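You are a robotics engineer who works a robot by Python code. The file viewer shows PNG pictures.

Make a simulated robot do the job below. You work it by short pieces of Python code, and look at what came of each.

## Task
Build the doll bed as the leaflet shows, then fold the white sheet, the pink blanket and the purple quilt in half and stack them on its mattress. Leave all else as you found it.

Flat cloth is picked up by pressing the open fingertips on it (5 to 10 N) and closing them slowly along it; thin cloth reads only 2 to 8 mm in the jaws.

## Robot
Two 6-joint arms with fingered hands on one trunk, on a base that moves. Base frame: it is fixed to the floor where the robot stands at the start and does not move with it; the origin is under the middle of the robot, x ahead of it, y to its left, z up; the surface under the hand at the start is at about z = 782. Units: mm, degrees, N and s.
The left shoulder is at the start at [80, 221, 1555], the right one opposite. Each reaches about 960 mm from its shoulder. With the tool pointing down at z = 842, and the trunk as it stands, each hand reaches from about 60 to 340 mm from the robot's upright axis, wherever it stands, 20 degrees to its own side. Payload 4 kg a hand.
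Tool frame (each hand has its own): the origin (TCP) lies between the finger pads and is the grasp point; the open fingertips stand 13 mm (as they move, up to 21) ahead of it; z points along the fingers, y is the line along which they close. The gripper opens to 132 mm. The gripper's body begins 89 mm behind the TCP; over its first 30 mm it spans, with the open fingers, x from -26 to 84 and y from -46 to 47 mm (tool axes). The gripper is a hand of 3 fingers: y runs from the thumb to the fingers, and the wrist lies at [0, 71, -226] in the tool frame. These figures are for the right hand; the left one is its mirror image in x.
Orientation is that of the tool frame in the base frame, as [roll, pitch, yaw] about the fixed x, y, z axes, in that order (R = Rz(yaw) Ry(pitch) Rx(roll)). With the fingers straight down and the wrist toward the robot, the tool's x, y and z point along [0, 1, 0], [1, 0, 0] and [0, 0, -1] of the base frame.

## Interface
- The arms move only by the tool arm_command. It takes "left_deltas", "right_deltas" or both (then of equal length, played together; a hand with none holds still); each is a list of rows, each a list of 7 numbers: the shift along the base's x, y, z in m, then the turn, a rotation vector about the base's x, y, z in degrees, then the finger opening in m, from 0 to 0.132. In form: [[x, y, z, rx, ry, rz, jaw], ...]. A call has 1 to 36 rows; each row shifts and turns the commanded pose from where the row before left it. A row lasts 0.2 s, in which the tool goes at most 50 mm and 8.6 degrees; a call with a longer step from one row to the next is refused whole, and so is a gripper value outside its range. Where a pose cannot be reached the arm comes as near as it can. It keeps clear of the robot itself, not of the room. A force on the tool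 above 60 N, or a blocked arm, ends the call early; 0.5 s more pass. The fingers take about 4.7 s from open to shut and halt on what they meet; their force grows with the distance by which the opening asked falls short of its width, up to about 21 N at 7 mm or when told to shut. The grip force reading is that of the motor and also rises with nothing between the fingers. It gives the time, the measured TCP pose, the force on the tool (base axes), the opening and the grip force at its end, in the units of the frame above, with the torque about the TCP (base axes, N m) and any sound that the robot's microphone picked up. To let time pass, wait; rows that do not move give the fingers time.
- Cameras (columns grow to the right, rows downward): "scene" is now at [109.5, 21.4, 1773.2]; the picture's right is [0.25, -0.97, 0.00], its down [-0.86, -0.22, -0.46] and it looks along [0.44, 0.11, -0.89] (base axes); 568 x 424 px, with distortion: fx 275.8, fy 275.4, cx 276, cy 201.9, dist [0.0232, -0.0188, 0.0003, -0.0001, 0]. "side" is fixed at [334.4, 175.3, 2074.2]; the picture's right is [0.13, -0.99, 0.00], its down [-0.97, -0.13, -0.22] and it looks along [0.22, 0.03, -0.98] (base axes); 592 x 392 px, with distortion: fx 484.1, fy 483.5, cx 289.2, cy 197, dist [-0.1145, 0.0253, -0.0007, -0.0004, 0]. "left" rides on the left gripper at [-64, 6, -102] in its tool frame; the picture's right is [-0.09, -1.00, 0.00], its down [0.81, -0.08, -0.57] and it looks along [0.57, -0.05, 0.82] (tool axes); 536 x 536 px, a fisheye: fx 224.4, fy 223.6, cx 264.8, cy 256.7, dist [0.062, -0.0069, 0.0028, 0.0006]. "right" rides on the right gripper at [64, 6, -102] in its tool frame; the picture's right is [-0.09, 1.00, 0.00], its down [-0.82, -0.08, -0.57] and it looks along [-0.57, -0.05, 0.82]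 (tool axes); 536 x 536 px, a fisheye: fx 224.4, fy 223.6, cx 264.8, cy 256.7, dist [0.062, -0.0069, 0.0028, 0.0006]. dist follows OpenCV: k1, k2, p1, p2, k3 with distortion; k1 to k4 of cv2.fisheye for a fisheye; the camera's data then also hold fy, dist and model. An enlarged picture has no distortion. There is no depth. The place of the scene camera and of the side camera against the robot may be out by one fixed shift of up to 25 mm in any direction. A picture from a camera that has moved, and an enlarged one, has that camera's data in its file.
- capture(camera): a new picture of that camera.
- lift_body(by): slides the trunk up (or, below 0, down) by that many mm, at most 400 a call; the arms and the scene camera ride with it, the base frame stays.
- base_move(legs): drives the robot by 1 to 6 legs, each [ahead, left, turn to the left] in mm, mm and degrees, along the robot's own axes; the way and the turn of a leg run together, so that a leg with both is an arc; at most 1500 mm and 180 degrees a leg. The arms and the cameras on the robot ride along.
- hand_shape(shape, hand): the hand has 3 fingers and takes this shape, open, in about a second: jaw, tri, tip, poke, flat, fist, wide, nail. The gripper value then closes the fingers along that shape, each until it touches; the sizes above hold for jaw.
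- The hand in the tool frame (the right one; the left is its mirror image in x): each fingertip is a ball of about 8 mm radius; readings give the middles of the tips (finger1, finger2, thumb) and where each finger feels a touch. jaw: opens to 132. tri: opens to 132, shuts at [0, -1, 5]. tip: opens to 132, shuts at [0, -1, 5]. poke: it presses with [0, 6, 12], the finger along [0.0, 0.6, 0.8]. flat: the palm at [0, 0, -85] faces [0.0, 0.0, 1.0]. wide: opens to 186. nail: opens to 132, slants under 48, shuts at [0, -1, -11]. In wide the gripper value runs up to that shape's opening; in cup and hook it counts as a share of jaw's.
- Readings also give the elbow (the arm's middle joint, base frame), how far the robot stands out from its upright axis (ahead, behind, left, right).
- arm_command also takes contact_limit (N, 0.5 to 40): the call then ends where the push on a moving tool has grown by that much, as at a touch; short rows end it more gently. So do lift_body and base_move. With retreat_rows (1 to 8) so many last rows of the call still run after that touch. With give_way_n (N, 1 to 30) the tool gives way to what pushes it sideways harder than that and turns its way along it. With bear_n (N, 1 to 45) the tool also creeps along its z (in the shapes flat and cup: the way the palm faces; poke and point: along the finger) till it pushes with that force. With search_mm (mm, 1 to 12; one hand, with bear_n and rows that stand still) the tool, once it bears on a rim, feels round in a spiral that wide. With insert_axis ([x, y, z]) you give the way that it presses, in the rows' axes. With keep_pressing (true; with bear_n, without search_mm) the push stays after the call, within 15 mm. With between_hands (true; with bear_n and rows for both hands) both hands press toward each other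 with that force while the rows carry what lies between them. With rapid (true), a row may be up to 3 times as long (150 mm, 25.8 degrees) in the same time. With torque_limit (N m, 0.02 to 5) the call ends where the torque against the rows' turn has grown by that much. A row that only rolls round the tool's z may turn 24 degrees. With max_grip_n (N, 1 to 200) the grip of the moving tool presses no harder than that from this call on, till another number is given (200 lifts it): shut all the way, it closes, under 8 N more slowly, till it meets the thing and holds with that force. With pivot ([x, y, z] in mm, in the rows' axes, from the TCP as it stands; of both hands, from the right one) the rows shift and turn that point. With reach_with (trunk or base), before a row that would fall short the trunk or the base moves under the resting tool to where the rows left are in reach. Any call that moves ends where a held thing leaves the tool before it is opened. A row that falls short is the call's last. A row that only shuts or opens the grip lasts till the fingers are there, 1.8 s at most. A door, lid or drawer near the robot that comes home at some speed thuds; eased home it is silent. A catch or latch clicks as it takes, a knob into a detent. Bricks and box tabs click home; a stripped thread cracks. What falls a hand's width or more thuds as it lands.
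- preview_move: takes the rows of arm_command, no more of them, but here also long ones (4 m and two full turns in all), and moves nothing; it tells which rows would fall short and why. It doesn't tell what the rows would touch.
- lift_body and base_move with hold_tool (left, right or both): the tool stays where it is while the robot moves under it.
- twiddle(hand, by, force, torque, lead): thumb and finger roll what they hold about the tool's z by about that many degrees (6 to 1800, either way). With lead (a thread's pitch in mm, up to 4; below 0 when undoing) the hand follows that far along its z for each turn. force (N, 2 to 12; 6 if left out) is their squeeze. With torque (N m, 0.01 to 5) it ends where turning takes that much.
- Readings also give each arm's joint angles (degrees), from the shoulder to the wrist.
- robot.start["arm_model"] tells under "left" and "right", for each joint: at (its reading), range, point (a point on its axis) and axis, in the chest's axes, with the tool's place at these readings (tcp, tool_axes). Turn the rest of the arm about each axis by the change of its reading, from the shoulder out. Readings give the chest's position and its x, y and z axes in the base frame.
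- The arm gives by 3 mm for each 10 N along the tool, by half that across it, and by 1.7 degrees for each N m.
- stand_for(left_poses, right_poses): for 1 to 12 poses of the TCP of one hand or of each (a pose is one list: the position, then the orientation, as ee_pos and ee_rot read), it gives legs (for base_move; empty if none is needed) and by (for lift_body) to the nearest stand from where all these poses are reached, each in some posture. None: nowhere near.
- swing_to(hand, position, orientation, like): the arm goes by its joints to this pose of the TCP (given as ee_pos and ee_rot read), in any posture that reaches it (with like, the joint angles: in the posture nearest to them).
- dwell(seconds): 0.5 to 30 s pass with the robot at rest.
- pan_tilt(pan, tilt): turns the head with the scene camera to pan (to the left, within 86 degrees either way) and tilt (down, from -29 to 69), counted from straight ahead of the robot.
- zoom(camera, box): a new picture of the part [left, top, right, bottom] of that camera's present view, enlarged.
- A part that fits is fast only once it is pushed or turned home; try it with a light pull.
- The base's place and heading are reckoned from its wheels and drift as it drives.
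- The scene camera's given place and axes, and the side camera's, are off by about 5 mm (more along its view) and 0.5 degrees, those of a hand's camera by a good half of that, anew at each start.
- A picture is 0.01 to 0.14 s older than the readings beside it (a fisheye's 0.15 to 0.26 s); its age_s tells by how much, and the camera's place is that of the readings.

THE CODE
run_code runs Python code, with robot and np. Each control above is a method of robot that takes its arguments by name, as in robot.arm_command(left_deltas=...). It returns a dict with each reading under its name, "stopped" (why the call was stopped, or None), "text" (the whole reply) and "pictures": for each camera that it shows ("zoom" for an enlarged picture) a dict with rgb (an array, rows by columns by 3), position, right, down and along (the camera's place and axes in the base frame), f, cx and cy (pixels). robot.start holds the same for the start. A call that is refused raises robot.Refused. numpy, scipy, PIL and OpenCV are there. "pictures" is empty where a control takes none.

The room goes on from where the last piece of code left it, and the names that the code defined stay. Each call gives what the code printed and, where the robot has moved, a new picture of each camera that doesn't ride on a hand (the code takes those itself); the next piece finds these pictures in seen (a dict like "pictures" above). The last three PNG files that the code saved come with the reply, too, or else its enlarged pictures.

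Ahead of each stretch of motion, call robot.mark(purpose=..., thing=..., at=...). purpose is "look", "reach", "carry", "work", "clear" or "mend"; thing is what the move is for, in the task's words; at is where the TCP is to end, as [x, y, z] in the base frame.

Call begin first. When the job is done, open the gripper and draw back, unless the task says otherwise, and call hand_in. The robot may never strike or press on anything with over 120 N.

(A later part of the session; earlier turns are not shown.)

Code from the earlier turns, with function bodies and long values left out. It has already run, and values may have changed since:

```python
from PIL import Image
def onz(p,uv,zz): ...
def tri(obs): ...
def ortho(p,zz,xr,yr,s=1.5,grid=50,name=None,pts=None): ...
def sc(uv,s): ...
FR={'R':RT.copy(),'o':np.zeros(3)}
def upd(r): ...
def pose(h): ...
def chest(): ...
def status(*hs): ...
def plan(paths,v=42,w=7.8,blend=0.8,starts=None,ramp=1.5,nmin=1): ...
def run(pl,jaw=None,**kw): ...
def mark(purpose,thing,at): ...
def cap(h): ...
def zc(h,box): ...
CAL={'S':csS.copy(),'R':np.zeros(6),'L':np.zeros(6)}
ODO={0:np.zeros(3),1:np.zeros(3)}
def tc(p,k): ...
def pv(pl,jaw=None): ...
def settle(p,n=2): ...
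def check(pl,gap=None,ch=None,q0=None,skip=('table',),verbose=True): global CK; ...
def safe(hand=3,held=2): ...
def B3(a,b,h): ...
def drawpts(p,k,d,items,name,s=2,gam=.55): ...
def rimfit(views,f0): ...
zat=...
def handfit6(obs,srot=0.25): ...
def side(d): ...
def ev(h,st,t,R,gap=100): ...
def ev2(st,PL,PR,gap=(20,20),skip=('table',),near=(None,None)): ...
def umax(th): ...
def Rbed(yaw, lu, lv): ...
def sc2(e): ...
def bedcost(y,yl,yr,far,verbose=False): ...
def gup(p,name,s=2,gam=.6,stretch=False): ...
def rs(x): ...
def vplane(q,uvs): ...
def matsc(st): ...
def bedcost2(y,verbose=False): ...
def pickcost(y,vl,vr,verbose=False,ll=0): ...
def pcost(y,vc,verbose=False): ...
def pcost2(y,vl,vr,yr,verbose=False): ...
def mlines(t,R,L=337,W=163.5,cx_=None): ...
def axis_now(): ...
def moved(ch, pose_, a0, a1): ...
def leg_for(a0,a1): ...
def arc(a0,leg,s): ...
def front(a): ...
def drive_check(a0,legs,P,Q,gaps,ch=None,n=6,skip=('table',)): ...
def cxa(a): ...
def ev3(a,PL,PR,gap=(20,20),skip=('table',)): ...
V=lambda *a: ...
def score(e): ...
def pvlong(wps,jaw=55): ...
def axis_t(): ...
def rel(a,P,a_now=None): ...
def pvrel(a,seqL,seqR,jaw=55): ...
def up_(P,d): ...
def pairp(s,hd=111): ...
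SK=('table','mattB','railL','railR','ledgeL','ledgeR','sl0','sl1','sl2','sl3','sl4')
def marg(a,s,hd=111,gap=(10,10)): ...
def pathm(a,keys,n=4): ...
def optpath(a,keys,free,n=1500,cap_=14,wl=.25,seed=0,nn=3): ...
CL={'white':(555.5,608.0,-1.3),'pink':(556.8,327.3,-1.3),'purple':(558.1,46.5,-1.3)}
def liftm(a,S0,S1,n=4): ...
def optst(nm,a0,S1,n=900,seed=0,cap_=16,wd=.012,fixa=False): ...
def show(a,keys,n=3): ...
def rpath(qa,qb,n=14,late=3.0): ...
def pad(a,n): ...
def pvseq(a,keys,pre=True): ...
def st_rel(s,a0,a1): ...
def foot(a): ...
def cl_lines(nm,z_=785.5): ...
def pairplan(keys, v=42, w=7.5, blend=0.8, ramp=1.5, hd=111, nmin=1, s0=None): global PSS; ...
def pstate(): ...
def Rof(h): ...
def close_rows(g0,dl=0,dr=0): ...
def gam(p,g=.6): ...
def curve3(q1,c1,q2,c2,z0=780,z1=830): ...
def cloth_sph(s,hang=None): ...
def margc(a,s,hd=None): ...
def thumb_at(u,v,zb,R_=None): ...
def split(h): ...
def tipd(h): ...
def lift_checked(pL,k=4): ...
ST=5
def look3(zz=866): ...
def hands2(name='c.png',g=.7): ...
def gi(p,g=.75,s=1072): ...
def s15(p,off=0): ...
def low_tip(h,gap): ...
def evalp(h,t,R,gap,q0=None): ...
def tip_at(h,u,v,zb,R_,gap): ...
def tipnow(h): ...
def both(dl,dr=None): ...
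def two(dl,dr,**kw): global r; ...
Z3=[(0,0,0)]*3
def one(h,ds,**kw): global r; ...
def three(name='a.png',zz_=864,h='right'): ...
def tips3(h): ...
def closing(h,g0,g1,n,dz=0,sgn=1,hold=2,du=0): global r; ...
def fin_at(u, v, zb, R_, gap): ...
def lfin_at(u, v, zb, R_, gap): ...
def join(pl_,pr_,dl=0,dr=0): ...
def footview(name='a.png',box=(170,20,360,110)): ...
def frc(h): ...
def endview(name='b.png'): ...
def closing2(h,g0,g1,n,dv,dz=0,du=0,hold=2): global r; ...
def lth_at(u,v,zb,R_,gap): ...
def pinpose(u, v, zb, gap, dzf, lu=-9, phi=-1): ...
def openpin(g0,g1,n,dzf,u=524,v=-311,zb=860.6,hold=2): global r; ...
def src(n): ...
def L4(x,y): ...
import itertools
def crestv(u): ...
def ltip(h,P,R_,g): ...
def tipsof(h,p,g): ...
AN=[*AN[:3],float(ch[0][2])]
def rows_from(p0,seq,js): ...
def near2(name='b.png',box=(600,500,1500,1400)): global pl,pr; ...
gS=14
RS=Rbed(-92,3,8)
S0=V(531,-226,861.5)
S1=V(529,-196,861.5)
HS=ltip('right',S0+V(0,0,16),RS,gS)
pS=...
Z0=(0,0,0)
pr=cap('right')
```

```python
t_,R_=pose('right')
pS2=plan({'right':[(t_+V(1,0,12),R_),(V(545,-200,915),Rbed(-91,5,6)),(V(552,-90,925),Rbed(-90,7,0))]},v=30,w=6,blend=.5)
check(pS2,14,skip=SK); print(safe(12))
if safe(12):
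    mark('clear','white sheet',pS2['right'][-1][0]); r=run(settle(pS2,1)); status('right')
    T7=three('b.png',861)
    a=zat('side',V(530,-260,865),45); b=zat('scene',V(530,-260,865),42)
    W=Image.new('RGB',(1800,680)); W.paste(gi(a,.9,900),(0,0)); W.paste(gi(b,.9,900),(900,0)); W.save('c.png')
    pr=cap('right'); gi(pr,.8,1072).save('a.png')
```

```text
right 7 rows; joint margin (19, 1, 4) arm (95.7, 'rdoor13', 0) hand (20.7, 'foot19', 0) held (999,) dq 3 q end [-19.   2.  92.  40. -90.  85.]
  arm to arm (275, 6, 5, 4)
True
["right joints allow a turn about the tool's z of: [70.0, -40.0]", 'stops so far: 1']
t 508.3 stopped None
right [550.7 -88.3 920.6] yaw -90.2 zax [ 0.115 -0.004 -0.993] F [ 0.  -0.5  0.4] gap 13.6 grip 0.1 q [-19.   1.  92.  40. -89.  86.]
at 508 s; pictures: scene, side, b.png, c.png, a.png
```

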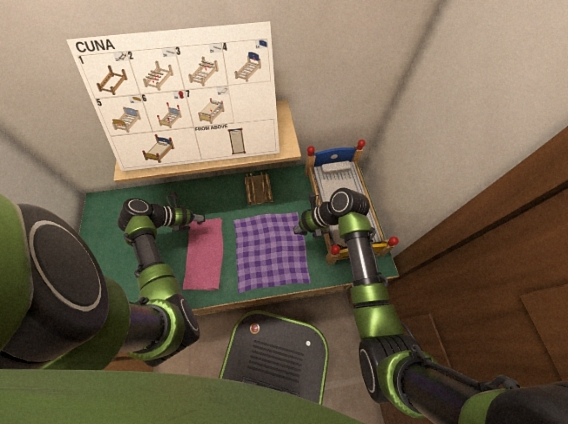

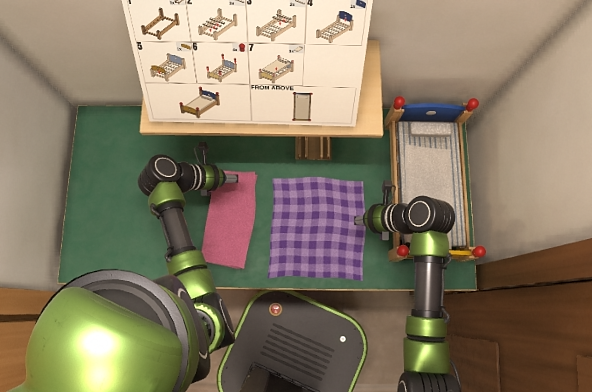

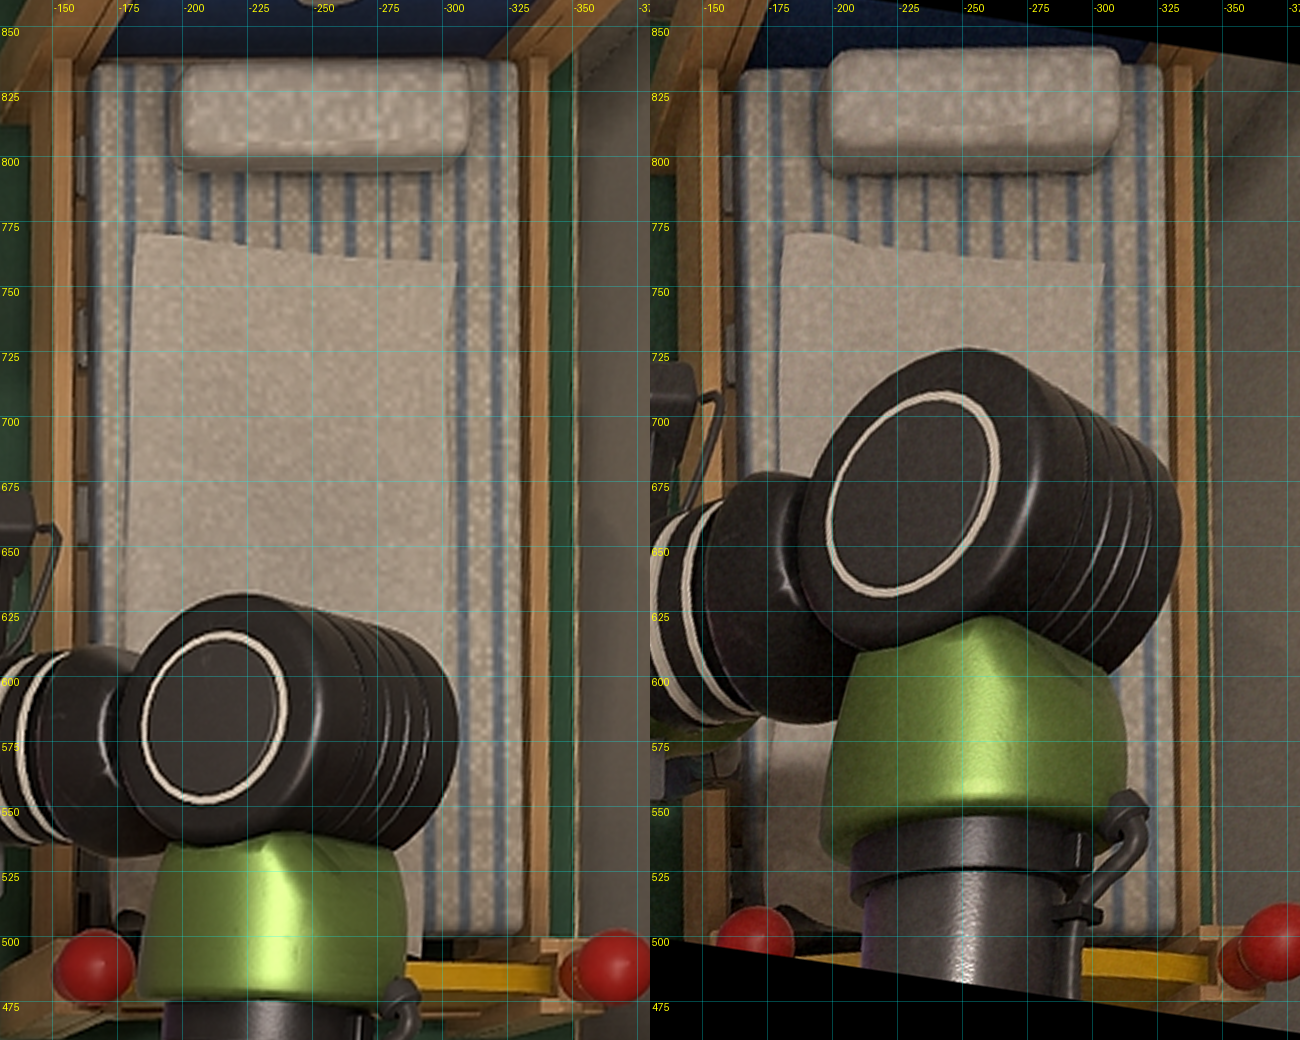

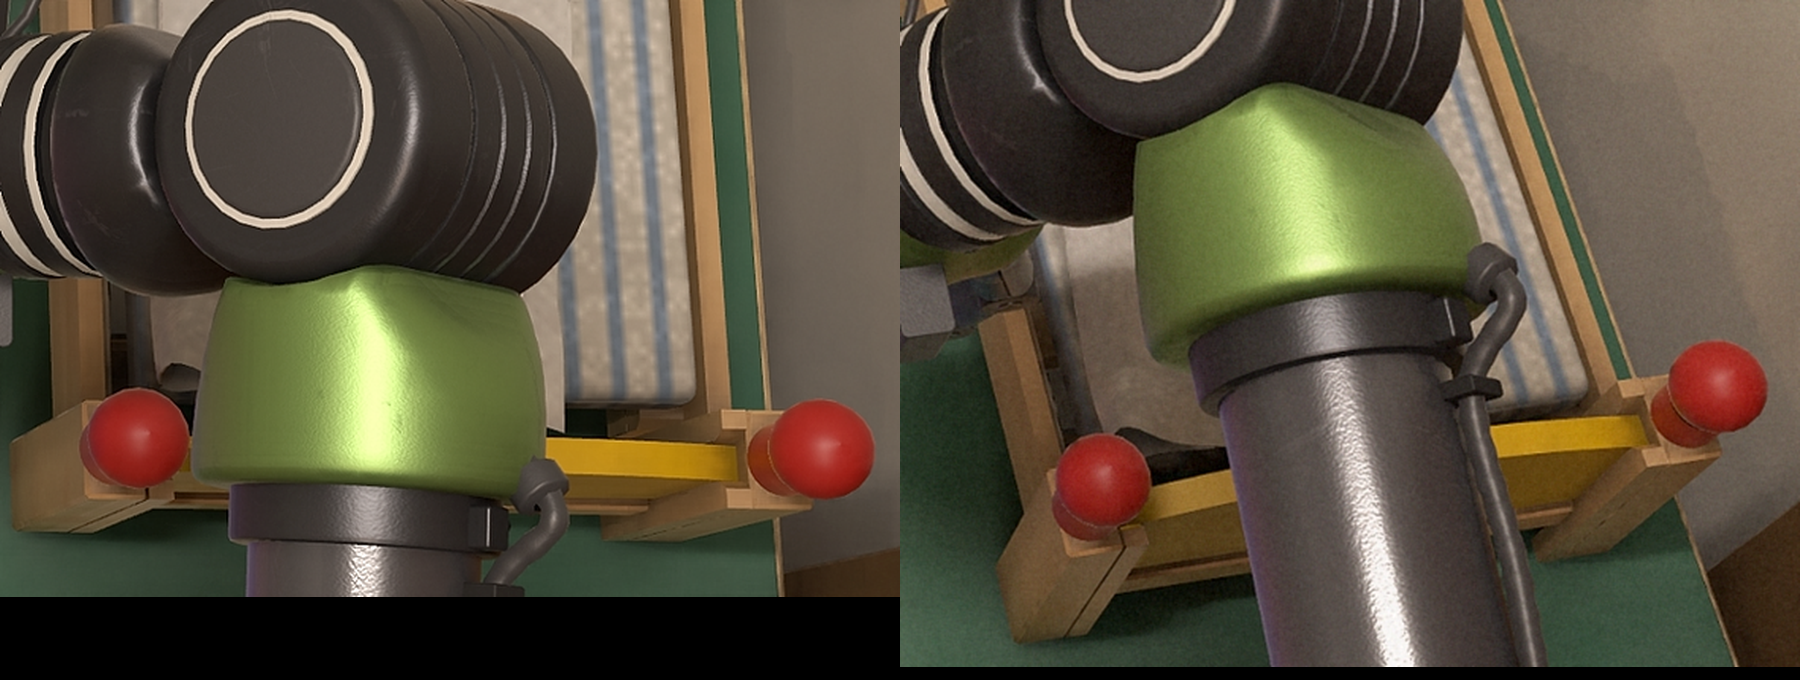

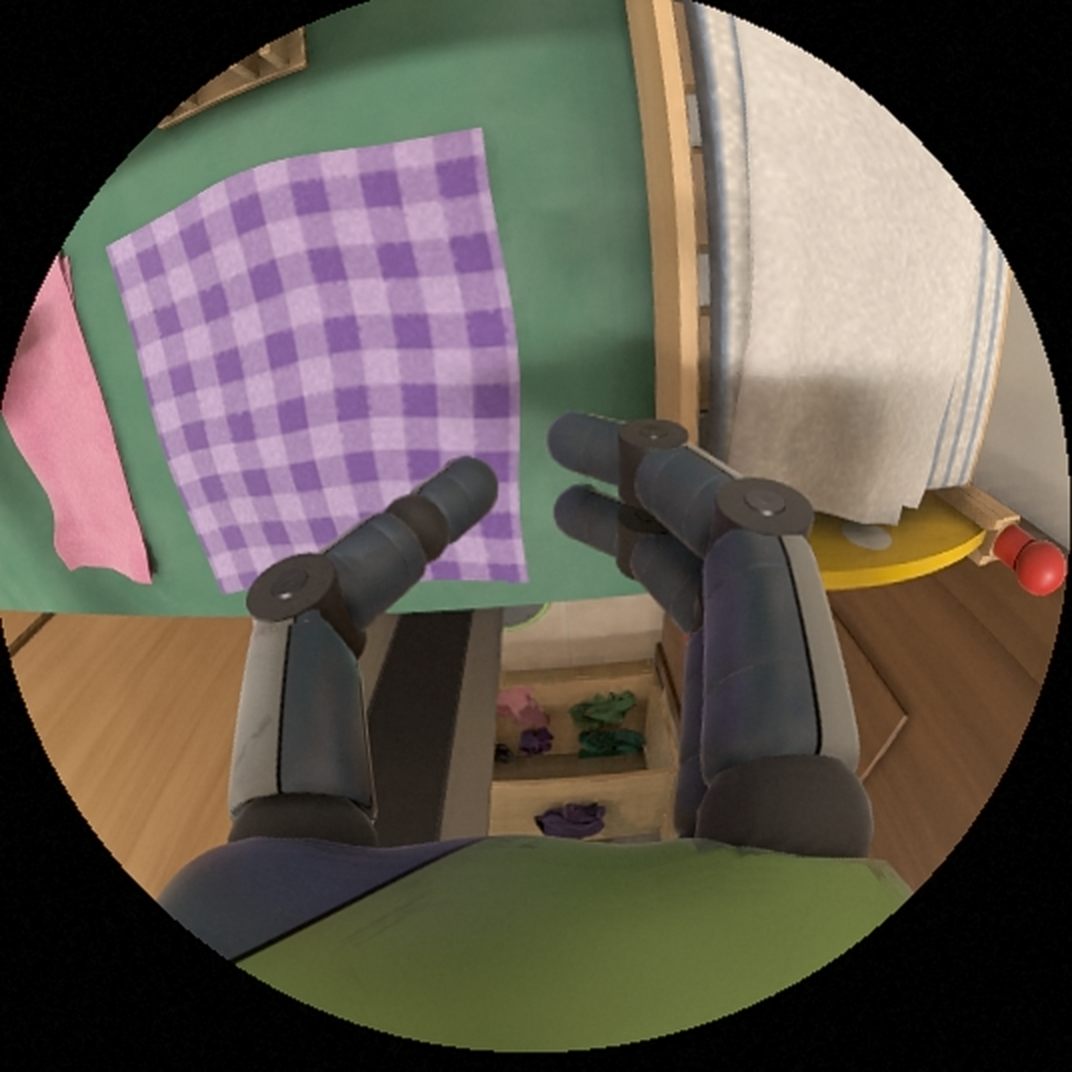

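```python
c=zc('right',[400,170,510,280]); gi(c,.9,1072).save('a.png'); qc=tc(c,'R'); ZS=c
o=ortho(tc(pr,'R'),861,(470,700),(-340,-140),s=4.5,grid=25,name='b.png')
```

```text
at 508 s; pictures: a.png, b.png
```

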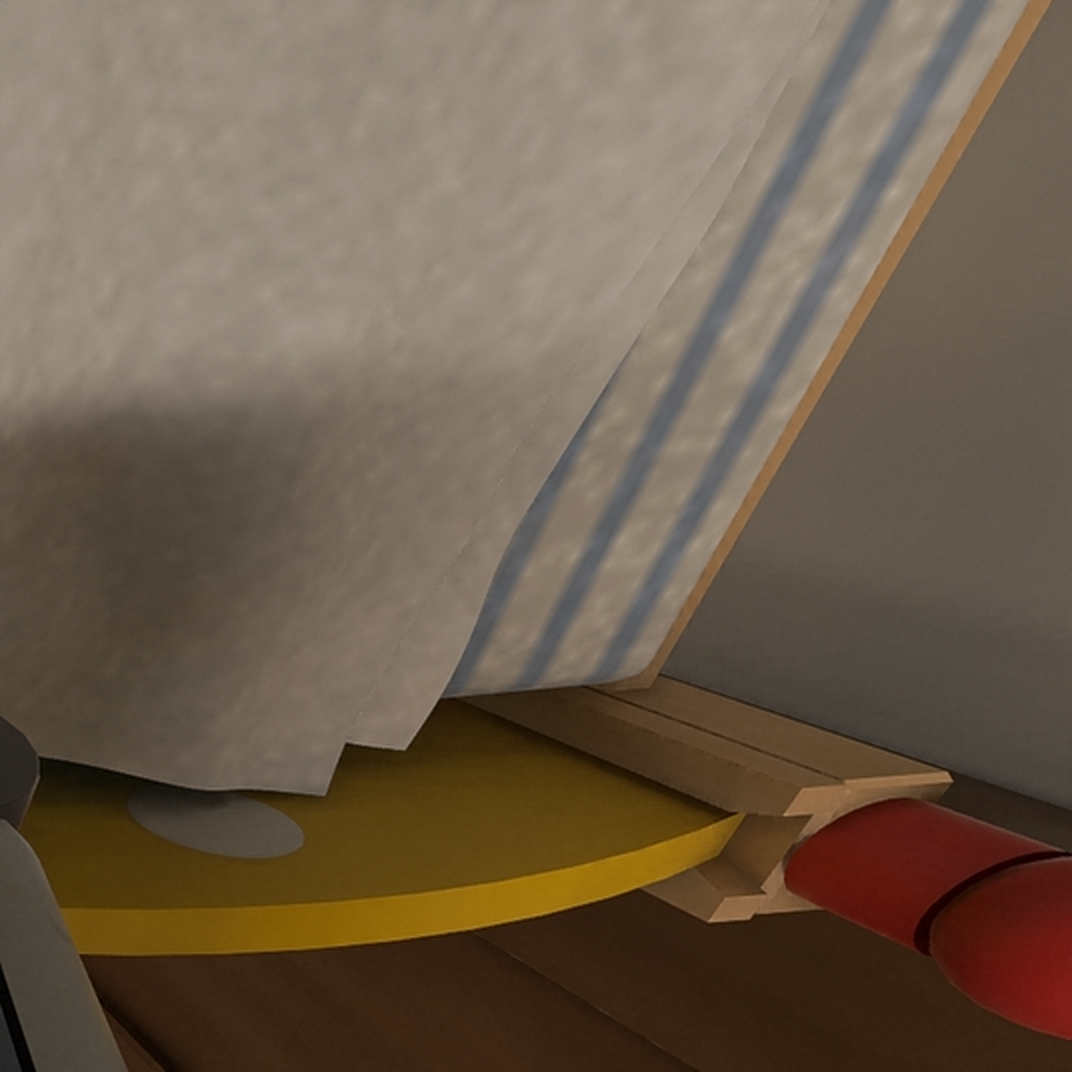

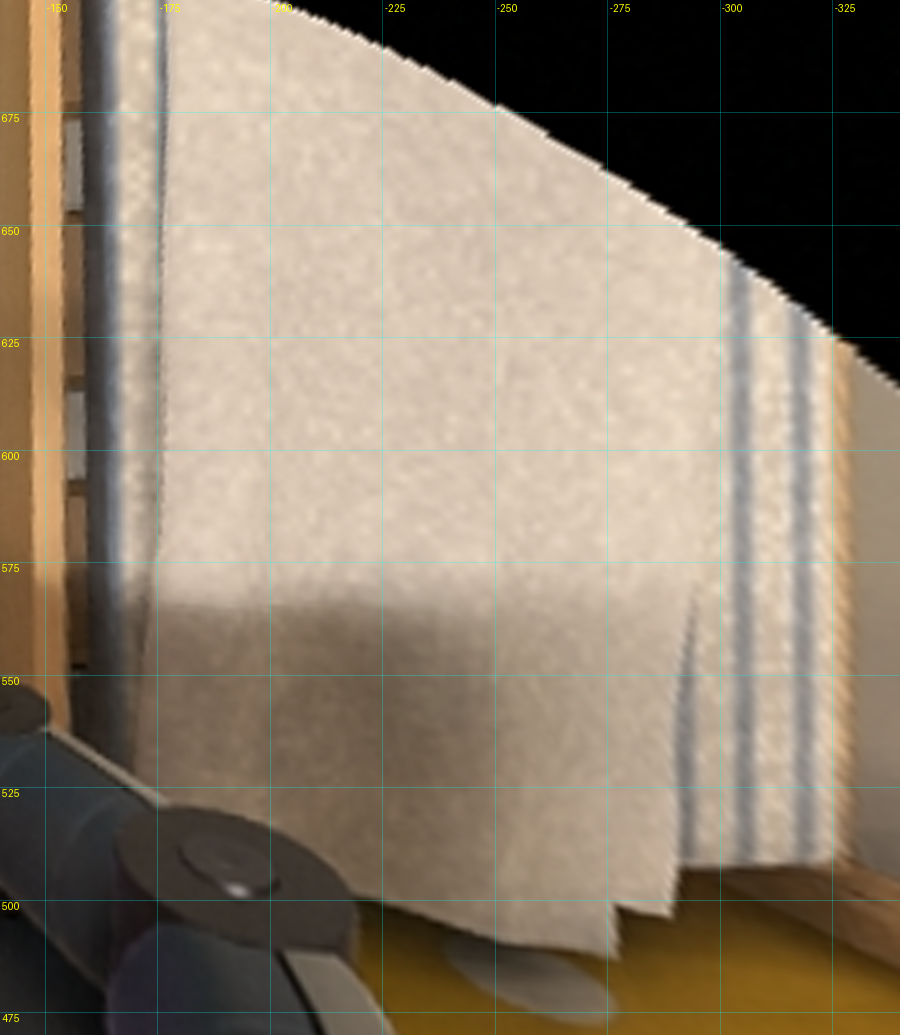

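```python
pl=cap('left'); qL=tc(pl,'L')
b=zat('scene',V(580,290,790),55); a=zat('side',V(580,290,790),85)
o0=ortho(qL,788,(420,740),(190,390),s=3,grid=25); o1=ortho(tc(a,'S'),788,(420,740),(190,390),s=3,grid=25); o2=ortho(tc(b,'C'),788,(420,740),(190,390),s=3,grid=25)
W=Image.new('RGB',(o1.width*3,o1.height)); [W.paste(o,(i*o1.width,0)) for i,o in enumerate((o0,o1,o2))]; W.save('a.png')
def noseV(u): return np.interp(u,[457,475,500,525,550,600,650,675,705],[359,357.5,353,350,349,343,338.5,340,336])
res=[]
for dz,uR,uL,yR,luR,yL in itertools.product((-70,0,40),(490,500),(672,),(-100,-90,-80),(-10,0,8),(75,87,98)):
    PL=ltip('left',V(uL,noseV(uL)+11,784.5),Rbed(yL,0,2),38); PR=ltip('right',V(uR,noseV(uR)+11,784.5),Rbed(yR,luR,2),38)
    e=ev3([*AN[:3],1537+dz],PL,PR,(38,38),SK)
    if e: res.append((min(e[0][0],e[1][0],e[2]/2),dz,uR,uL,yR,luR,yL,e[0][:4],e[1][:4],e[2]))
res.sort(key=lambda x:-x[0])
for x in res[:14]: print(x)
```

```text
(-14.5, -70, 500, 672, -80, 0, 98, (21, 4, 51, 'shelf13'), (16, 2, 158, 'shelf12'), -29)
(-15.0, -70, 500, 672, -80, 0, 87, (15, 4, 50, 'shelf13'), (16, 2, 158, 'shelf12'), -30)
(-16.5, -70, 490, 672, -100, -10, 87, (15, 4, 50, 'shelf13'), (18, 2, 162, 'shelf13'), -33)
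(-16.5, -70, 490, 672, -100, -10, 98, (21, 4, 51, 'shelf13'), (18, 2, 162, 'shelf13'), -33)
(-16.5, -70, 500, 672, -80, 0, 75, (8, 4, 50, 'shelf13'), (16, 2, 158, 'shelf12'), -33)
(-17.0, -70, 490, 672, -80, 0, 98, (21, 4, 51, 'shelf13'), (24, 2, 167, 'shelf13'), -34)
(-18.0, -70, 500, 672, -90, 0, 98, (21, 4, 51, 'shelf13'), (30, 2, 171, 'shelf13'), -36)
(-18.5, -70, 490, 672, -100, -10, 75, (8, 4, 50, 'shelf13'), (18, 2, 162, 'shelf13'), -37)
(-18.5, -70, 490, 672, -80, 0, 87, (15, 4, 50, 'shelf13'), (24, 2, 167, 'shelf13'), -37)
(-20.0, -70, 500, 672, -90, 0, 87, (15, 4, 50, 'shelf13'), (30, 2, 171, 'shelf13'), -40)
(-21.0, -70, 490, 672, -80, 0, 75, (8, 4, 50, 'shelf13'), (24, 2, 167, 'shelf13'), -42)
(-22.0, -70, 490, 672, -90, 0, 98, (21, 4, 51, 'shelf13'), (34, 2, 179, 'shelf13'), -44)
(-22.0, -70, 500, 672, -90, 0, 75, (8, 4, 50, 'shelf13'), (30, 2, 171, 'shelf13'), -44)
(-24.0, -70, 490, 672, -90, 0, 87, (15, 4, 50, 'shelf13'), (34, 2, 179, 'shelf13'), -48)
at 508 s; pictures: a.png
```

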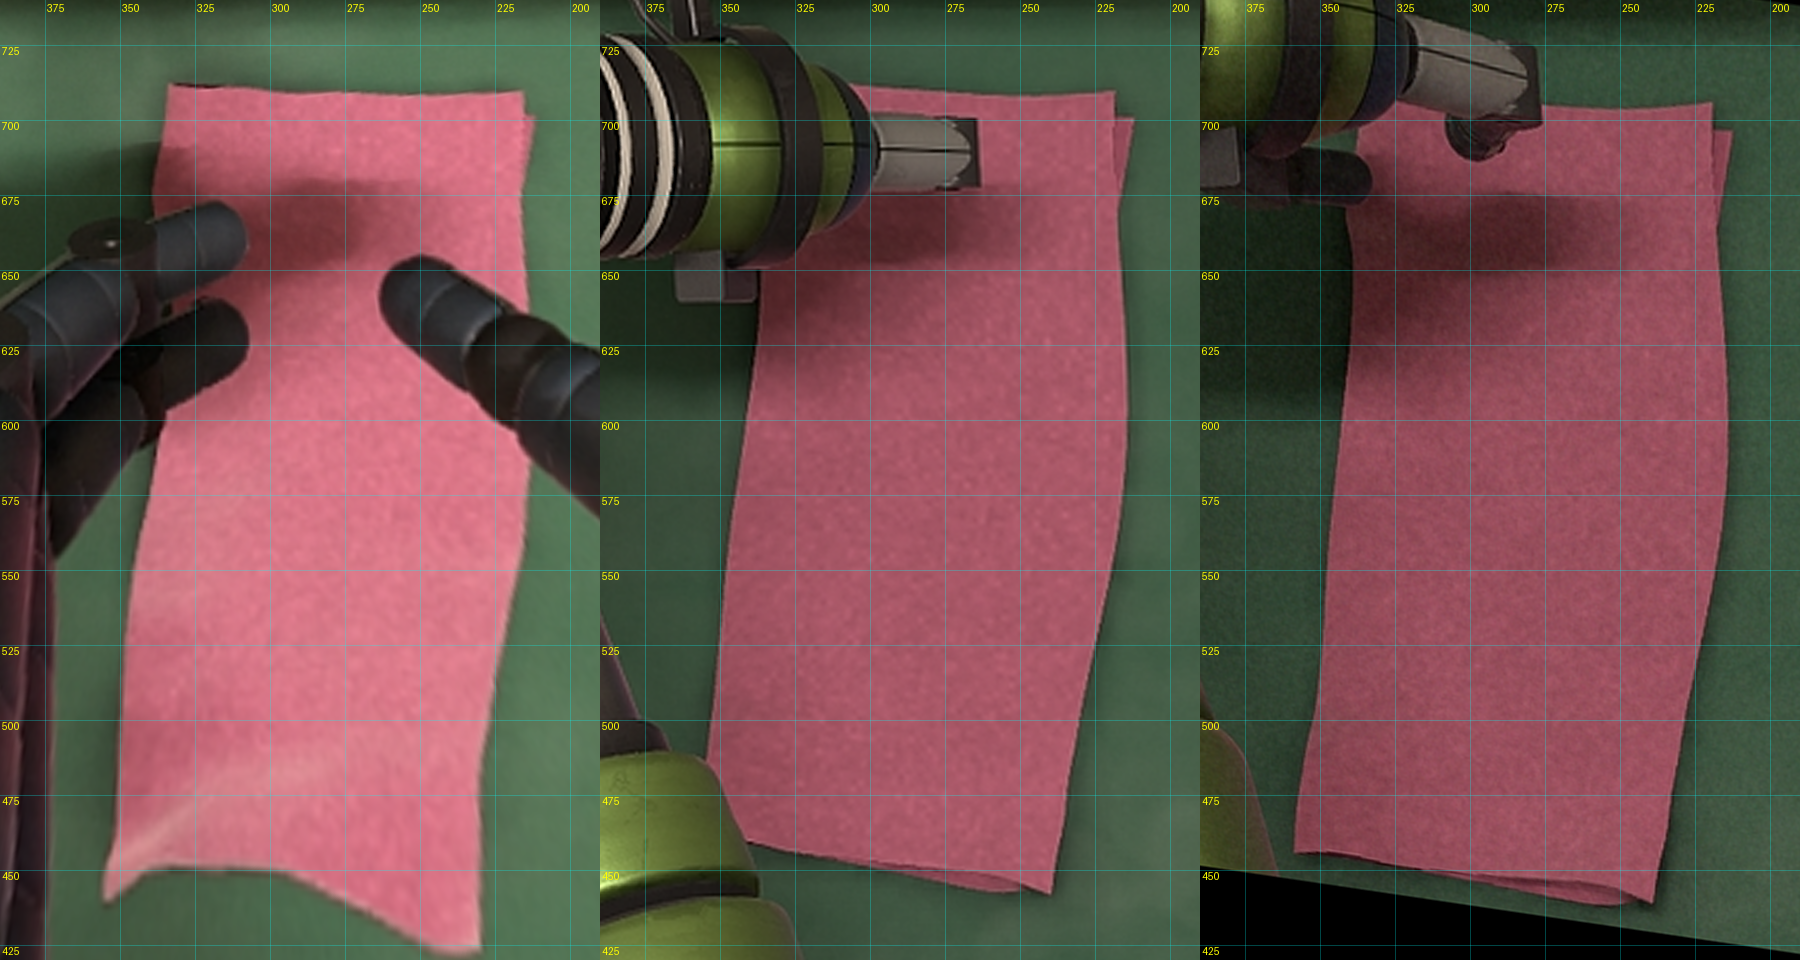

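```python
c=zc('right',[25,245,105,325]); a=zat('side',V(455,260,790),25); b=zat('scene',V(455,260,790),20)
W=Image.new('RGB',(2100,700)); W.paste(gi(c,.7,700),(0,0)); W.paste(gi(a,.7,1050).crop((175,0,875,700)),(700,0)); W.paste(gi(b,.7,940).crop((120,0,820,700)),(1400,0)); W.save('a.png')
```

```text
at 508 s; pictures: none, as the robot has not moved
```

View /tmp/a.png

```text
The path /tmp/a.png does not exist. Please provide a valid path.
```

```python
W.resize((1800,600),Image.LANCZOS).save('b.png'); import os; print(os.getcwd(),W.size)
```

```text
/workdir/runs/start0 (2100, 700)
at 508 s; pictures: b.png
```

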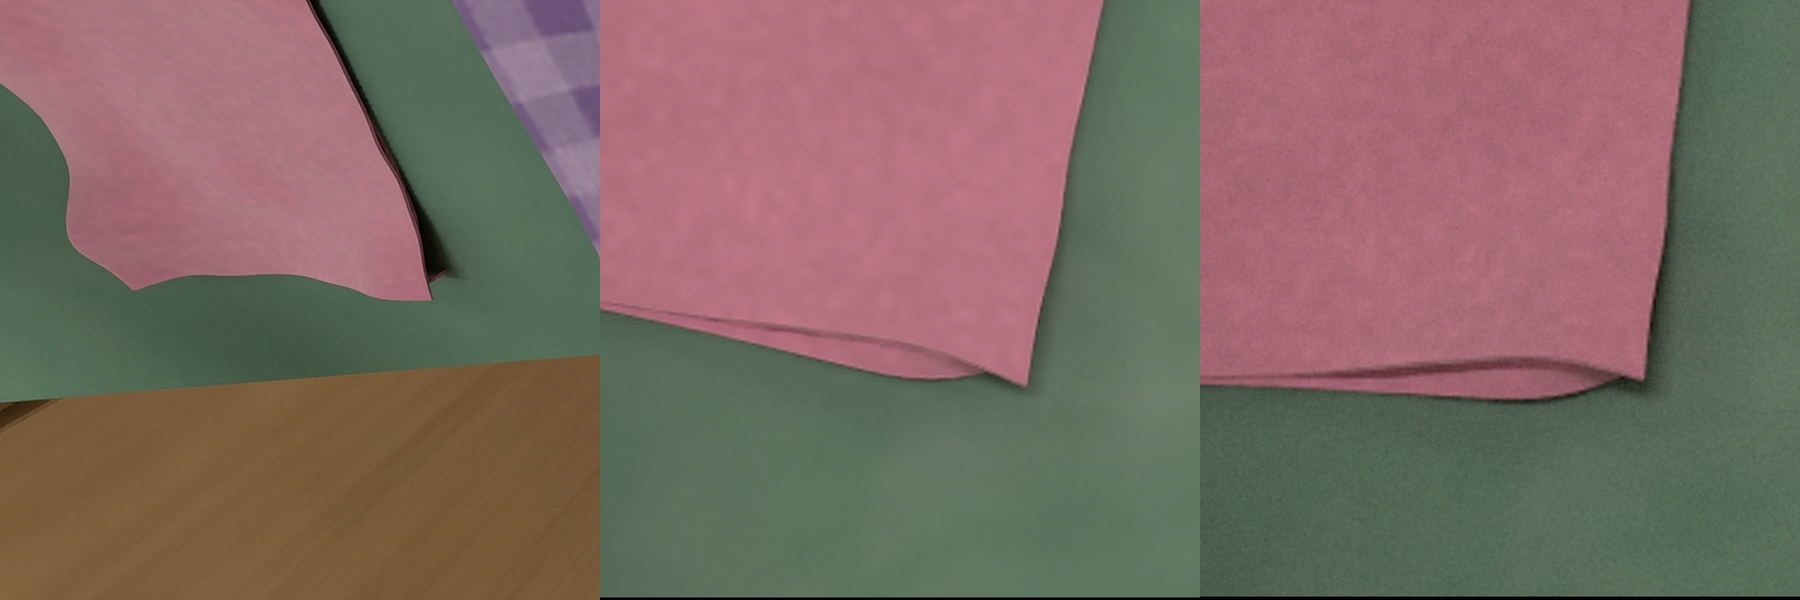

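```python
qc=tc(c,'R'); s_c=600/c['rgb'].shape[1]; qa=tc(a,'S'); qb=tc(b,'C')
def A_(x,y): return sc(((x-600)*700/600+175,y*700/600),1050/a['rgb'].shape[1])
def B_(x,y): return sc(((x-1200)*700/600+120,y*700/600),940/b['rgb'].shape[1])
print('bottom tip',onz(qc,sc((448,271),s_c),785.3).round(1))
print('top corner',tri([(qc,sc((432,299),s_c)),(qa,A_(1027,386)),(qb,B_(1645,381))]))
print('nose tip',onz(qc,sc((134,289),s_c),797).round(1),onz(qc,sc((134,289),s_c),790).round(1))
print([onz(qa,A_(*p_),795).round(0)[:2].tolist() for p_ in [(700,333),(820,364),(920,379),(985,372)]])
for zz in (788,794,800): print(zz,[onz(qc,sc(p_,s_c),zz).round(0)[:2].tolist() for p_ in [(5,88),(50,125),(69,170),(68,235),(134,289)]])
```

```text
bottom tip [444.6 246.4 785.3]
top corner (array([439.71238505, 238.24786227, 800.04471148]), [2.7, 1.3, 3.7])
nose tip [455.1 366.9 797. ] [450.6 380.8 790. ]
[[449.0, 293.0], [444.0, 273.0], [442.0, 256.0], [444.0, 246.0]]
788 [[541.0, 357.0], [525.0, 354.0], [506.0, 363.0], [478.0, 390.0], [449.0, 385.0]]
794 [[542.0, 346.0], [527.0, 342.0], [509.0, 352.0], [481.0, 378.0], [453.0, 373.0]]
800 [[544.0, 335.0], [529.0, 331.0], [511.0, 340.0], [484.0, 366.0], [457.0, 361.0]]
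at 508 s; pictures: none, as the robot has not moved
```

```python
PRs=ltip('right',V(487,367,784.8),Rbed(-92,4,0),32); print(PRs[0])
res=[]
for dz in (0,-30):
  for u_,v_,z_,lu,lv,yL in itertools.product((660,),(350,390,430),(850,),(5,15),(-10,5,20),(90,)):
    e=ev3([*AN[:3],1537+dz],(V(u_,v_,z_),Rbed(yL,lu,lv)),PRs,(32,32),SK)
    if e: res.append((round(min(e[0][0],e[1][0],e[2]/1.5,e[0][2]/1.5)),dz,v_,lu,lv,e[0][:4],e[1][:4],e[2]))
res.sort(key=lambda x:-x[0])
for x in res[:10]: print(x)
print()
for dz in (0,-30):
  for lvR in (-8,-14,-20,-26):
    for luR in (0,8):
      PLs=ltip('left',V(670,351,784.8),Rbed(90,2,0),32); R_=Rbed(-92,luR,lvR); PRe=(V(487,327,795)-8*R_[:,2],R_)
      e=ev3([*AN[:3],1537+dz],PLs,PRe,(32,0),SK); print(dz,lvR,luR,(e[0][:4],e[1][:4],e[2]) if e else None)
```

```text
[485.85054827 343.01462015 797.23061105]

0 -8 0 None
0 -8 8 ((28, 4, 51, 'shelf13'), (25, 2, 176, 'table13'), 18)
0 -14 0 None
0 -14 8 ((28, 4, 51, 'shelf13'), (27, 2, 163, 'table13'), 44)
0 -20 0 None
0 -20 8 ((28, 4, 51, 'shelf13'), (26, 2, 149, 'table13'), 71)
0 -26 0 None
0 -26 8 ((28, 4, 51, 'shelf13'), (21, 2, 134, 'table13'), 78)
-30 -8 0 ((24, 4, 51, 'shelf13'), (33, 2, 179, 'table13'), 9)
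-30 -8 8 ((24, 4, 51, 'shelf13'), (36, 0, 177, 'table13'), 5)
-30 -14 0 ((24, 4, 51, 'shelf13'), (35, 2, 165, 'table13'), 34)
-30 -14 8 ((24, 4, 51, 'shelf13'), (38, 0, 163, 'table13'), 30)
-30 -20 0 ((24, 4, 51, 'shelf13'), (35, 2, 150, 'table13'), 58)
-30 -20 8 ((24, 4, 51, 'shelf13'), (39, 0, 148, 'table13'), 55)
-30 -26 0 ((24, 4, 51, 'shelf13'), (32, 2, 134, 'table13'), 65)
-30 -26 8 ((24, 4, 51, 'shelf13'), (41, 0, 131, 'table13'), 69)
at 508 s; pictures: none, as the robot has not moved
```

```python
qR0=np.array([-68.,24,45,50,-40,95])
for dz in (-40,-55,-70):
  for luR,yR in ((4,-92),(8,-92),(8,-84)):
    PRs=ltip('right',V(487,367,784.8),Rbed(yR,luR,0),32); res=[]
    for u_,v_,z_,lu,lv,yL in itertools.product((660,),(370,410,450),(850,),(3,15),(-10,5,20),(90,)):
        e=ev3([*AN[:3],1537+dz],(V(u_,v_,z_),Rbed(yL,lu,lv)),PRs,(32,32),SK)
        if e: res.append((round(min(e[0][0],e[1][0],e[2]/1.5,e[0][2]/1.5)),v_,lu,lv,e[0][:4],e[1][:4],e[2]))
    res.sort(key=lambda x:-x[0]); print(dz,luR,yR)
    for x in res[:2]: print('   ',x)
  for lvR in (-14,-20,-26):
      PLs=ltip('left',V(670,351,784.8),Rbed(90,2,0),32); R_=Rbed(-92,6,lvR); PRe=(V(487,327,795)-8*R_[:,2],R_)
      e=ev3([*AN[:3],1537+dz],PLs,PRe,(32,0),SK); print('  both',dz,lvR,(e[0][:4],e[1][:4],e[2]) if e else None)
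```

```text
-40 4 -92
    (9, 450, 15, 5, (9, 4, 97, 'shelf13'), (26, 2, 187, 'table13'), 17)
    (5, 410, 15, 20, (5, 4, 119, 'shelf13'), (26, 2, 187, 'table13'), 18)
-40 8 -92
    (5, 410, 15, 20, (5, 4, 119, 'shelf13'), (32, 2, 186, 'table13'), 10)
    (5, 450, 3, 5, (5, 4, 72, 'shelf13'), (32, 2, 186, 'table13'), 10)
-40 8 -84
    (9, 450, 15, 5, (9, 4, 97, 'shelf13'), (27, 2, 187, 'table13'), 15)
    (5, 410, 15, 20, (5, 4, 119, 'shelf13'), (27, 2, 187, 'table13'), 16)
  both -40 -14 ((22, 4, 51, 'shelf13'), (38, 0, 164, 'table13'), 26)
  both -40 -20 ((22, 4, 51, 'shelf13'), (40, 0, 149, 'table13'), 49)
  both -40 -26 ((22, 4, 51, 'shelf13'), (42, 0, 132, 'table13'), 62)
-55 4 -92
    (7, 450, 15, 5, (8, 4, 97, 'shelf13'), (34, 0, 188, 'table13'), 11)
    (3, 410, 15, 20, (3, 4, 119, 'shelf13'), (34, 0, 188, 'table13'), 11)
-55 8 -92
    (2, 410, 15, 20, (3, 4, 119, 'shelf13'), (32, 0, 186, 'table13'), 3)
    (1, 450, 3, 5, (3, 4, 72, 'shelf13'), (32, 0, 186, 'table13'), 2)
-55 8 -84
    (5, 450, 15, 5, (8, 4, 97, 'shelf13'), (33, 0, 187, 'table13'), 8)
    (3, 410, 15, 20, (3, 4, 119, 'shelf13'), (33, 0, 187, 'table13'), 9)
  both -55 -14 ((20, 4, 51, 'shelf13'), (38, 0, 165, 'table13'), 22)
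  both -55 -20 ((20, 4, 51, 'shelf13'), (40, 0, 149, 'table13'), 40)
  both -55 -26 ((20, 4, 51, 'shelf13'), (42, 0, 132, 'table13'), 53)
-70 4 -92
    (3, 450, 15, 5, (6, 4, 97, 'shelf13'), (34, 0, 188, 'table13'), 5)
    (1, 410, 15, 20, (1, 4, 119, 'shelf13'), (34, 0, 188, 'table13'), 7)
-70 8 -92
    (-1, 450, 15, 20, (-1, 4, 128, 'lwall12'), (32, 0, 187, 'table13'), 6)
    (-2, 410, 15, 20, (1, 4, 119, 'shelf13'), (32, 0, 187, 'table13'), -3)
-70 8 -84
    (3, 450, 15, 5, (6, 4, 97, 'shelf13'), (33, 0, 188, 'table13'), 4)
    (1, 410, 15, 20, (1, 4, 119, 'shelf13'), (33, 0, 188, 'table13'), 5)
  both -70 -14 ((18, 4, 51, 'shelf13'), (38, 0, 165, 'table13'), 15)
  both -70 -20 ((18, 4, 51, 'shelf13'), (40, 0, 149, 'table13'), 31)
  both -70 -26 ((18, 4, 51, 'shelf13'), (41, 1, 132, 'table13'), 44)
at 508 s; pictures: none, as the robot has not moved
```

```python
import types
fs=[(f.__code__.co_filename,n) for n,f in list(globals().items()) if isinstance(f,types.FunctionType) and f.__code__.co_filename.startswith('code')]
fs.sort(key=lambda x:int(x[0][4:])); print([(a_[4:],b_) for a_,b_ in fs])
print(ODO,ST,CAL); print({k:np.round(v,4).tolist() for k,v in FR.items()})
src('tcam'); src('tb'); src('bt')
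```

```text
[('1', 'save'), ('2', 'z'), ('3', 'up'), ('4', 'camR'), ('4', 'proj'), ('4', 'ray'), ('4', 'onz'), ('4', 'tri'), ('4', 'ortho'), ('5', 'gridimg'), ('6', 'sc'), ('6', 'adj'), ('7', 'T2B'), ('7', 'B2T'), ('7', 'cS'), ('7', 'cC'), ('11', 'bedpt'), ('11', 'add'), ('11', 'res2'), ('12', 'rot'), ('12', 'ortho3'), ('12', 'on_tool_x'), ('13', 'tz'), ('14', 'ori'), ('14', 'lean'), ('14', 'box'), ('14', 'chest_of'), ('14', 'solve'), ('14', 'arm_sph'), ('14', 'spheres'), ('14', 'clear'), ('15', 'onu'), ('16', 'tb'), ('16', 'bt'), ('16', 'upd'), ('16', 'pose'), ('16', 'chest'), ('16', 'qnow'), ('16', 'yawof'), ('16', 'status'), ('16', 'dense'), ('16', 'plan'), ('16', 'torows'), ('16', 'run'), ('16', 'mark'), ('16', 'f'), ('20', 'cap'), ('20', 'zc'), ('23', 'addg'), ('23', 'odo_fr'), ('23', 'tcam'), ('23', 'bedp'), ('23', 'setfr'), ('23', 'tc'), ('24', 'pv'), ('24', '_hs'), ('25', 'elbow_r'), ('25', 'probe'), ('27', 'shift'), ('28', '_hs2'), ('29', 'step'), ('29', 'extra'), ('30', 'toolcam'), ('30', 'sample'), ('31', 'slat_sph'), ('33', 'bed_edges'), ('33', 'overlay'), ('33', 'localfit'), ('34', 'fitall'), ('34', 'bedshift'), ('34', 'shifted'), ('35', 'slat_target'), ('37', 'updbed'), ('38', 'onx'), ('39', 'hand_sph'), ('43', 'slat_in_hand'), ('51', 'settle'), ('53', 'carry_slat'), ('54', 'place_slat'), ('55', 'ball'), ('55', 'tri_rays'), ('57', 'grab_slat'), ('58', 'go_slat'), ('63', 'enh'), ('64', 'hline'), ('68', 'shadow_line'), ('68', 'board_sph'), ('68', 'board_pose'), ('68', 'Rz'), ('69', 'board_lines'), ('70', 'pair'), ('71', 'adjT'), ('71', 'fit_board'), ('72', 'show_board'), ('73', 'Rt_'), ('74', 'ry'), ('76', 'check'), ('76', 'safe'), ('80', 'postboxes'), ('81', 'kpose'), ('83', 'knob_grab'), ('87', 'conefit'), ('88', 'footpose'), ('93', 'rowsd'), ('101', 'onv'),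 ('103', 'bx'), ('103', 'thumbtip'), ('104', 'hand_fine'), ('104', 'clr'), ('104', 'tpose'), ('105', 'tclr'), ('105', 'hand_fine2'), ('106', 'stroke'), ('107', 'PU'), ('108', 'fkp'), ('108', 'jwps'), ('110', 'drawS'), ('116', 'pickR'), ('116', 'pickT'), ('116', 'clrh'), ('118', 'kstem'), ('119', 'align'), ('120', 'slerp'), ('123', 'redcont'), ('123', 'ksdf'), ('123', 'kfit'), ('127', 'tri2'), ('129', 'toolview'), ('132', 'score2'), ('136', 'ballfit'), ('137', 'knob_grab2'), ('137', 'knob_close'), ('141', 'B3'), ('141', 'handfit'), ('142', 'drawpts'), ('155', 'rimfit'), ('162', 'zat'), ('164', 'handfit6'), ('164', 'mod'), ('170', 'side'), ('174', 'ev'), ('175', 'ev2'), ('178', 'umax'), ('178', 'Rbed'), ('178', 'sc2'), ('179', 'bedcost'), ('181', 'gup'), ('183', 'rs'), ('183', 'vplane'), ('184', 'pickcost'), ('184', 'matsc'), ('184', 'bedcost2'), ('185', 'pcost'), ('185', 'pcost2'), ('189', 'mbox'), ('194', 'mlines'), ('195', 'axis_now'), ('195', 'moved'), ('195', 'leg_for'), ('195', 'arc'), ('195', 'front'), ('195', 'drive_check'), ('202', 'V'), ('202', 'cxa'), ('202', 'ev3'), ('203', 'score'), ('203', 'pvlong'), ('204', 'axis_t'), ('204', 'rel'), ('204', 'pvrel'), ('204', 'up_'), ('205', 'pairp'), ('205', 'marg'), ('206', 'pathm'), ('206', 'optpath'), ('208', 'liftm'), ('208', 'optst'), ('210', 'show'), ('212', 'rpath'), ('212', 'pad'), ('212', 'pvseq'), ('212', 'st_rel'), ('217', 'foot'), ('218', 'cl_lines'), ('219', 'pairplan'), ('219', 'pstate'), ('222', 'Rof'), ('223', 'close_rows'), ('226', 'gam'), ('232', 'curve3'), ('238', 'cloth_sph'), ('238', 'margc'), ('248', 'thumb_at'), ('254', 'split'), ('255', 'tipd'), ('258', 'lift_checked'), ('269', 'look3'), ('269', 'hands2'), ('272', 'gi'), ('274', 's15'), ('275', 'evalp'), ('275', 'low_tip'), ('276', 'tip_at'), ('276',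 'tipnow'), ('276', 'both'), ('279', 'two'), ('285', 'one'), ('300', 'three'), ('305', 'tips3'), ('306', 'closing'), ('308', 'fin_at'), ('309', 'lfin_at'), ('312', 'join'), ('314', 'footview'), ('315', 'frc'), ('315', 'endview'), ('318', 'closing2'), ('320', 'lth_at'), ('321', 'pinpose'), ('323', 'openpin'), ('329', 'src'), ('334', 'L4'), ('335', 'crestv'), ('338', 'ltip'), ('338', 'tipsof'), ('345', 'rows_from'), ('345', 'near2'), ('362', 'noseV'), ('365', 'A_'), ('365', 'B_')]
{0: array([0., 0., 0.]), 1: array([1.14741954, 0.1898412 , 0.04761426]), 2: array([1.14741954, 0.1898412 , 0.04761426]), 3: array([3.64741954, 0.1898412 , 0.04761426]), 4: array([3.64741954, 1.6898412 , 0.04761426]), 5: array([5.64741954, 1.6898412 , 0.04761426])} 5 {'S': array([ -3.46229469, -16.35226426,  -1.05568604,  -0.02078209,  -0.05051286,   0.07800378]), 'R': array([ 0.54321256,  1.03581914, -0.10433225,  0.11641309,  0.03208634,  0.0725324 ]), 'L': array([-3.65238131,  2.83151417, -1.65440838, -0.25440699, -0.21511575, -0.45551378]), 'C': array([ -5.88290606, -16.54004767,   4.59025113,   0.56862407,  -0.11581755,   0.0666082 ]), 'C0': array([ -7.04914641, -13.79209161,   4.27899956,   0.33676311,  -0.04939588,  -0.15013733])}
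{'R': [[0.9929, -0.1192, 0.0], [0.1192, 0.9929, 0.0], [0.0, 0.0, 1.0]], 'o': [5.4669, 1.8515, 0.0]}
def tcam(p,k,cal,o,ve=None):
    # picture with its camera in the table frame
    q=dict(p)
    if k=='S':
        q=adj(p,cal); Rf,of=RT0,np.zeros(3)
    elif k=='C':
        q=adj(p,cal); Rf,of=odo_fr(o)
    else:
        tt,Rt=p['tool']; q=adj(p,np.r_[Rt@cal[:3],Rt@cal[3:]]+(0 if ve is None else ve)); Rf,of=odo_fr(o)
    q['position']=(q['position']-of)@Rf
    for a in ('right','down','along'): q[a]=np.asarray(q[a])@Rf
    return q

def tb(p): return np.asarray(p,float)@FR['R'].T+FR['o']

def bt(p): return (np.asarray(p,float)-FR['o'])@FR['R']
at 508 s; pictures: none, as the robot has not moved
```

```python
A0=axis_t(); print(A0,CL,front(A0))
PRs=ltip('right',V(487,367,784.8),Rbed(-92,3,0),32); PLs=ltip('left',V(672,351,784.8),Rbed(90,1,0),36)
for dv in (90,120,150,180):
  for dz in (0,-35,-70):
    e=ev3([A0[0]-3,A0[1]+dv,A0[2],1537+dz],PLs,PRs,(36,32),SK); print(dv,dz,(e[0][:4],e[1][:4],e[2]) if e else None)
print('bed')
for dz in (0,-35,-70):
  for cv_,z_ in ((-303,965),(-268,915),(-212,872)):
    best=[]
    for phi,luL,lvL,luR,lvR in itertools.product((0,6),(6,14,22),(10,25,40,55),(0,10),(15,25,40,55)):
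        s=V(637,cv_,z_,phi,luL,lvL,luR,lvR); m,e=marg([*AN[:3],1537+dz],s,92,(10,10))
        if e and m>=9: best.append((round(lvL*.5+lvR*.5+luL*.4-m,1),round(m),s[3:].tolist(),e[0][:4],e[1][:6],e[2]))
    best.sort(key=lambda x:x[0]); print(dz,cv_,z_,best[0] if best else None)
```

```text
[144.60966248  95.99150101 -22.64761426] {'white': (555.5, 608.0, -1.3), 'pink': (556.8, 327.3, -1.3), 'purple': (558.1, 46.5, -1.3)} 425.9519825630554
90 0 ((29, 1, 50, 'shelf13'), (39, 2, 186, 'table13'), 16)
90 -35 ((27, 1, 50, 'shelf13'), (41, 0, 187, 'table13'), 5)
90 -70 ((25, 1, 50, 'shelf13'), (41, 0, 188, 'table13'), -1)
120 0 ((29, 1, 50, 'shelf13'), (44, 1, 186, 'table13'), 31)
120 -35 ((26, 1, 50, 'shelf13'), (40, 1, 187, 'table13'), 22)
120 -70 ((25, 1, 50, 'shelf13'), (38, 1, 188, 'table13'), 17)
150 0 ((29, 1, 50, 'shelf13'), (40, 1, 186, 'table13'), 47)
150 -35 ((27, 1, 50, 'shelf13'), (37, 1, 187, 'table13'), 39)
150 -70 ((25, 1, 50, 'shelf13'), (35, 1, 187, 'table13'), 34)
180 0 ((29, 1, 50, 'shelf13'), (36, 1, 186, 'table13'), 54)
180 -35 ((27, 1, 50, 'shelf13'), (34, 1, 187, 'table13'), 54)
180 -70 ((26, 1, 50, 'shelf13'), (32, 1, 187, 'table13'), 46)
bed
0 -303 965 (4.9, 10, [0.0, 6.0, 10.0, 10.0, 15.0], (31, 2, 55, 'shelf10'), (10, 4, 36, 'rdoor13', 47, 'kNR17'), 53)
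0 -268 915 (6.4, 12, [0.0, 14.0, 10.0, 10.0, 15.0], (38, 2, 26, 'shelf11'), (19, 4, 69, 'rdoor13', 42, 'foot17'), 35)
0 -212 872 (11.2, 19, [6.0, 6.0, 40.0, 0.0, 15.0], (31, 2, 54, 'shelf11'), (20, 4, 128, 'rdoor13', 31, 'kNL27'), 56)
-35 -303 965 (10.9, 9, [0.0, 6.0, 10.0, 10.0, 25.0], (43, 2, 46, 'shelf10'), (9, 4, 74, 'rdoor13', 49, 'kNR17'), 57)
-35 -268 915 (6.4, 12, [0.0, 14.0, 10.0, 10.0, 15.0], (49, 2, 26, 'shelf11'), (14, 4, 69, 'rdoor13', 42, 'foot17'), 35)
-35 -212 872 (11.4, 18, [0.0, 6.0, 40.0, 10.0, 15.0], (39, 2, 52, 'shelf11'), (24, 4, 123, 'rdoor13', 24, 'kNL28'), 72)
-70 -303 965 (17.4, 10, [0.0, 6.0, 10.0, 10.0, 40.0], (46, 5, 40, 'shelf10'), (10, 4, 133, 'rdoor13', 51, 'kNR17'), 67)
-70 -268 915 (9.1, 9, [0.0, 14.0, 10.0, 10.0, 15.0], (50, 5, 26, 'shelf11'), (9, 4, 69, 'rdoor13', 42, 'foot17'), 35)
-70 -212 872 (11.4, 18, [0.0, 6.0, 40.0, 10.0, 15.0], (47, 1, 60, 'shelf13'), (19, 4, 123, 'rdoor13', 24, 'kNL28'), 72)
at 508 s; pictures: none, as the robot has not moved
```

```python
A1=A0+V(-2,140,0); leg=leg_for(A0,A1); print(leg)
ref_L=tc(cap('left'),'L')
mark('mend','pink blanket',PLs[0])
r=upd(robot.base_move(legs=[leg],hold_tool='left')); print(r['stopped'],axis_t()); status('left','right'); ch=chest(); print(ch[0])
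pl=cap('left'); qL=tc(pl,'L')
a=zat('side',V(580,290,790),85)
o0=ortho(qL,788,(420,740),(190,390),s=3,grid=25); o1=ortho(ref_L,788,(420,740),(190,390),s=3,grid=25); o2=ortho(tc(a,'S'),788,(420,740),(190,390),s=3,grid=25)
W=Image.new('RGB',(o1.width*3,o1.height)); [W.paste(o,(i*o1.width,0)) for i,o in enumerate((o0,o1,o2))]; W.save('a.png')
```

```text
[-55.754517240894444, 128.43455067556707, 0.0]
None [140.94818145 239.95498095 -22.64761426]
t 511.9 stopped None
left [665.1 299.1 859.8] yaw 89.8 zax [ 0.225 -0.136 -0.965] F [0.3 0.1 0.6] gap 26.0 grip 0.1 q [ 20.  -9.  90.  50. -73.  76.]
right [548.6  51.5 920.4] yaw -90.1 zax [ 0.115 -0.002 -0.993] F [ 0.3 -0.4  0.4] gap 13.6 grip 0.1 q [-19.   1.  92.  40. -90.  86.]
[ 144.64932497  236.38825463 1536.7       ]
at 512 s; pictures: scene, side, a.png
```

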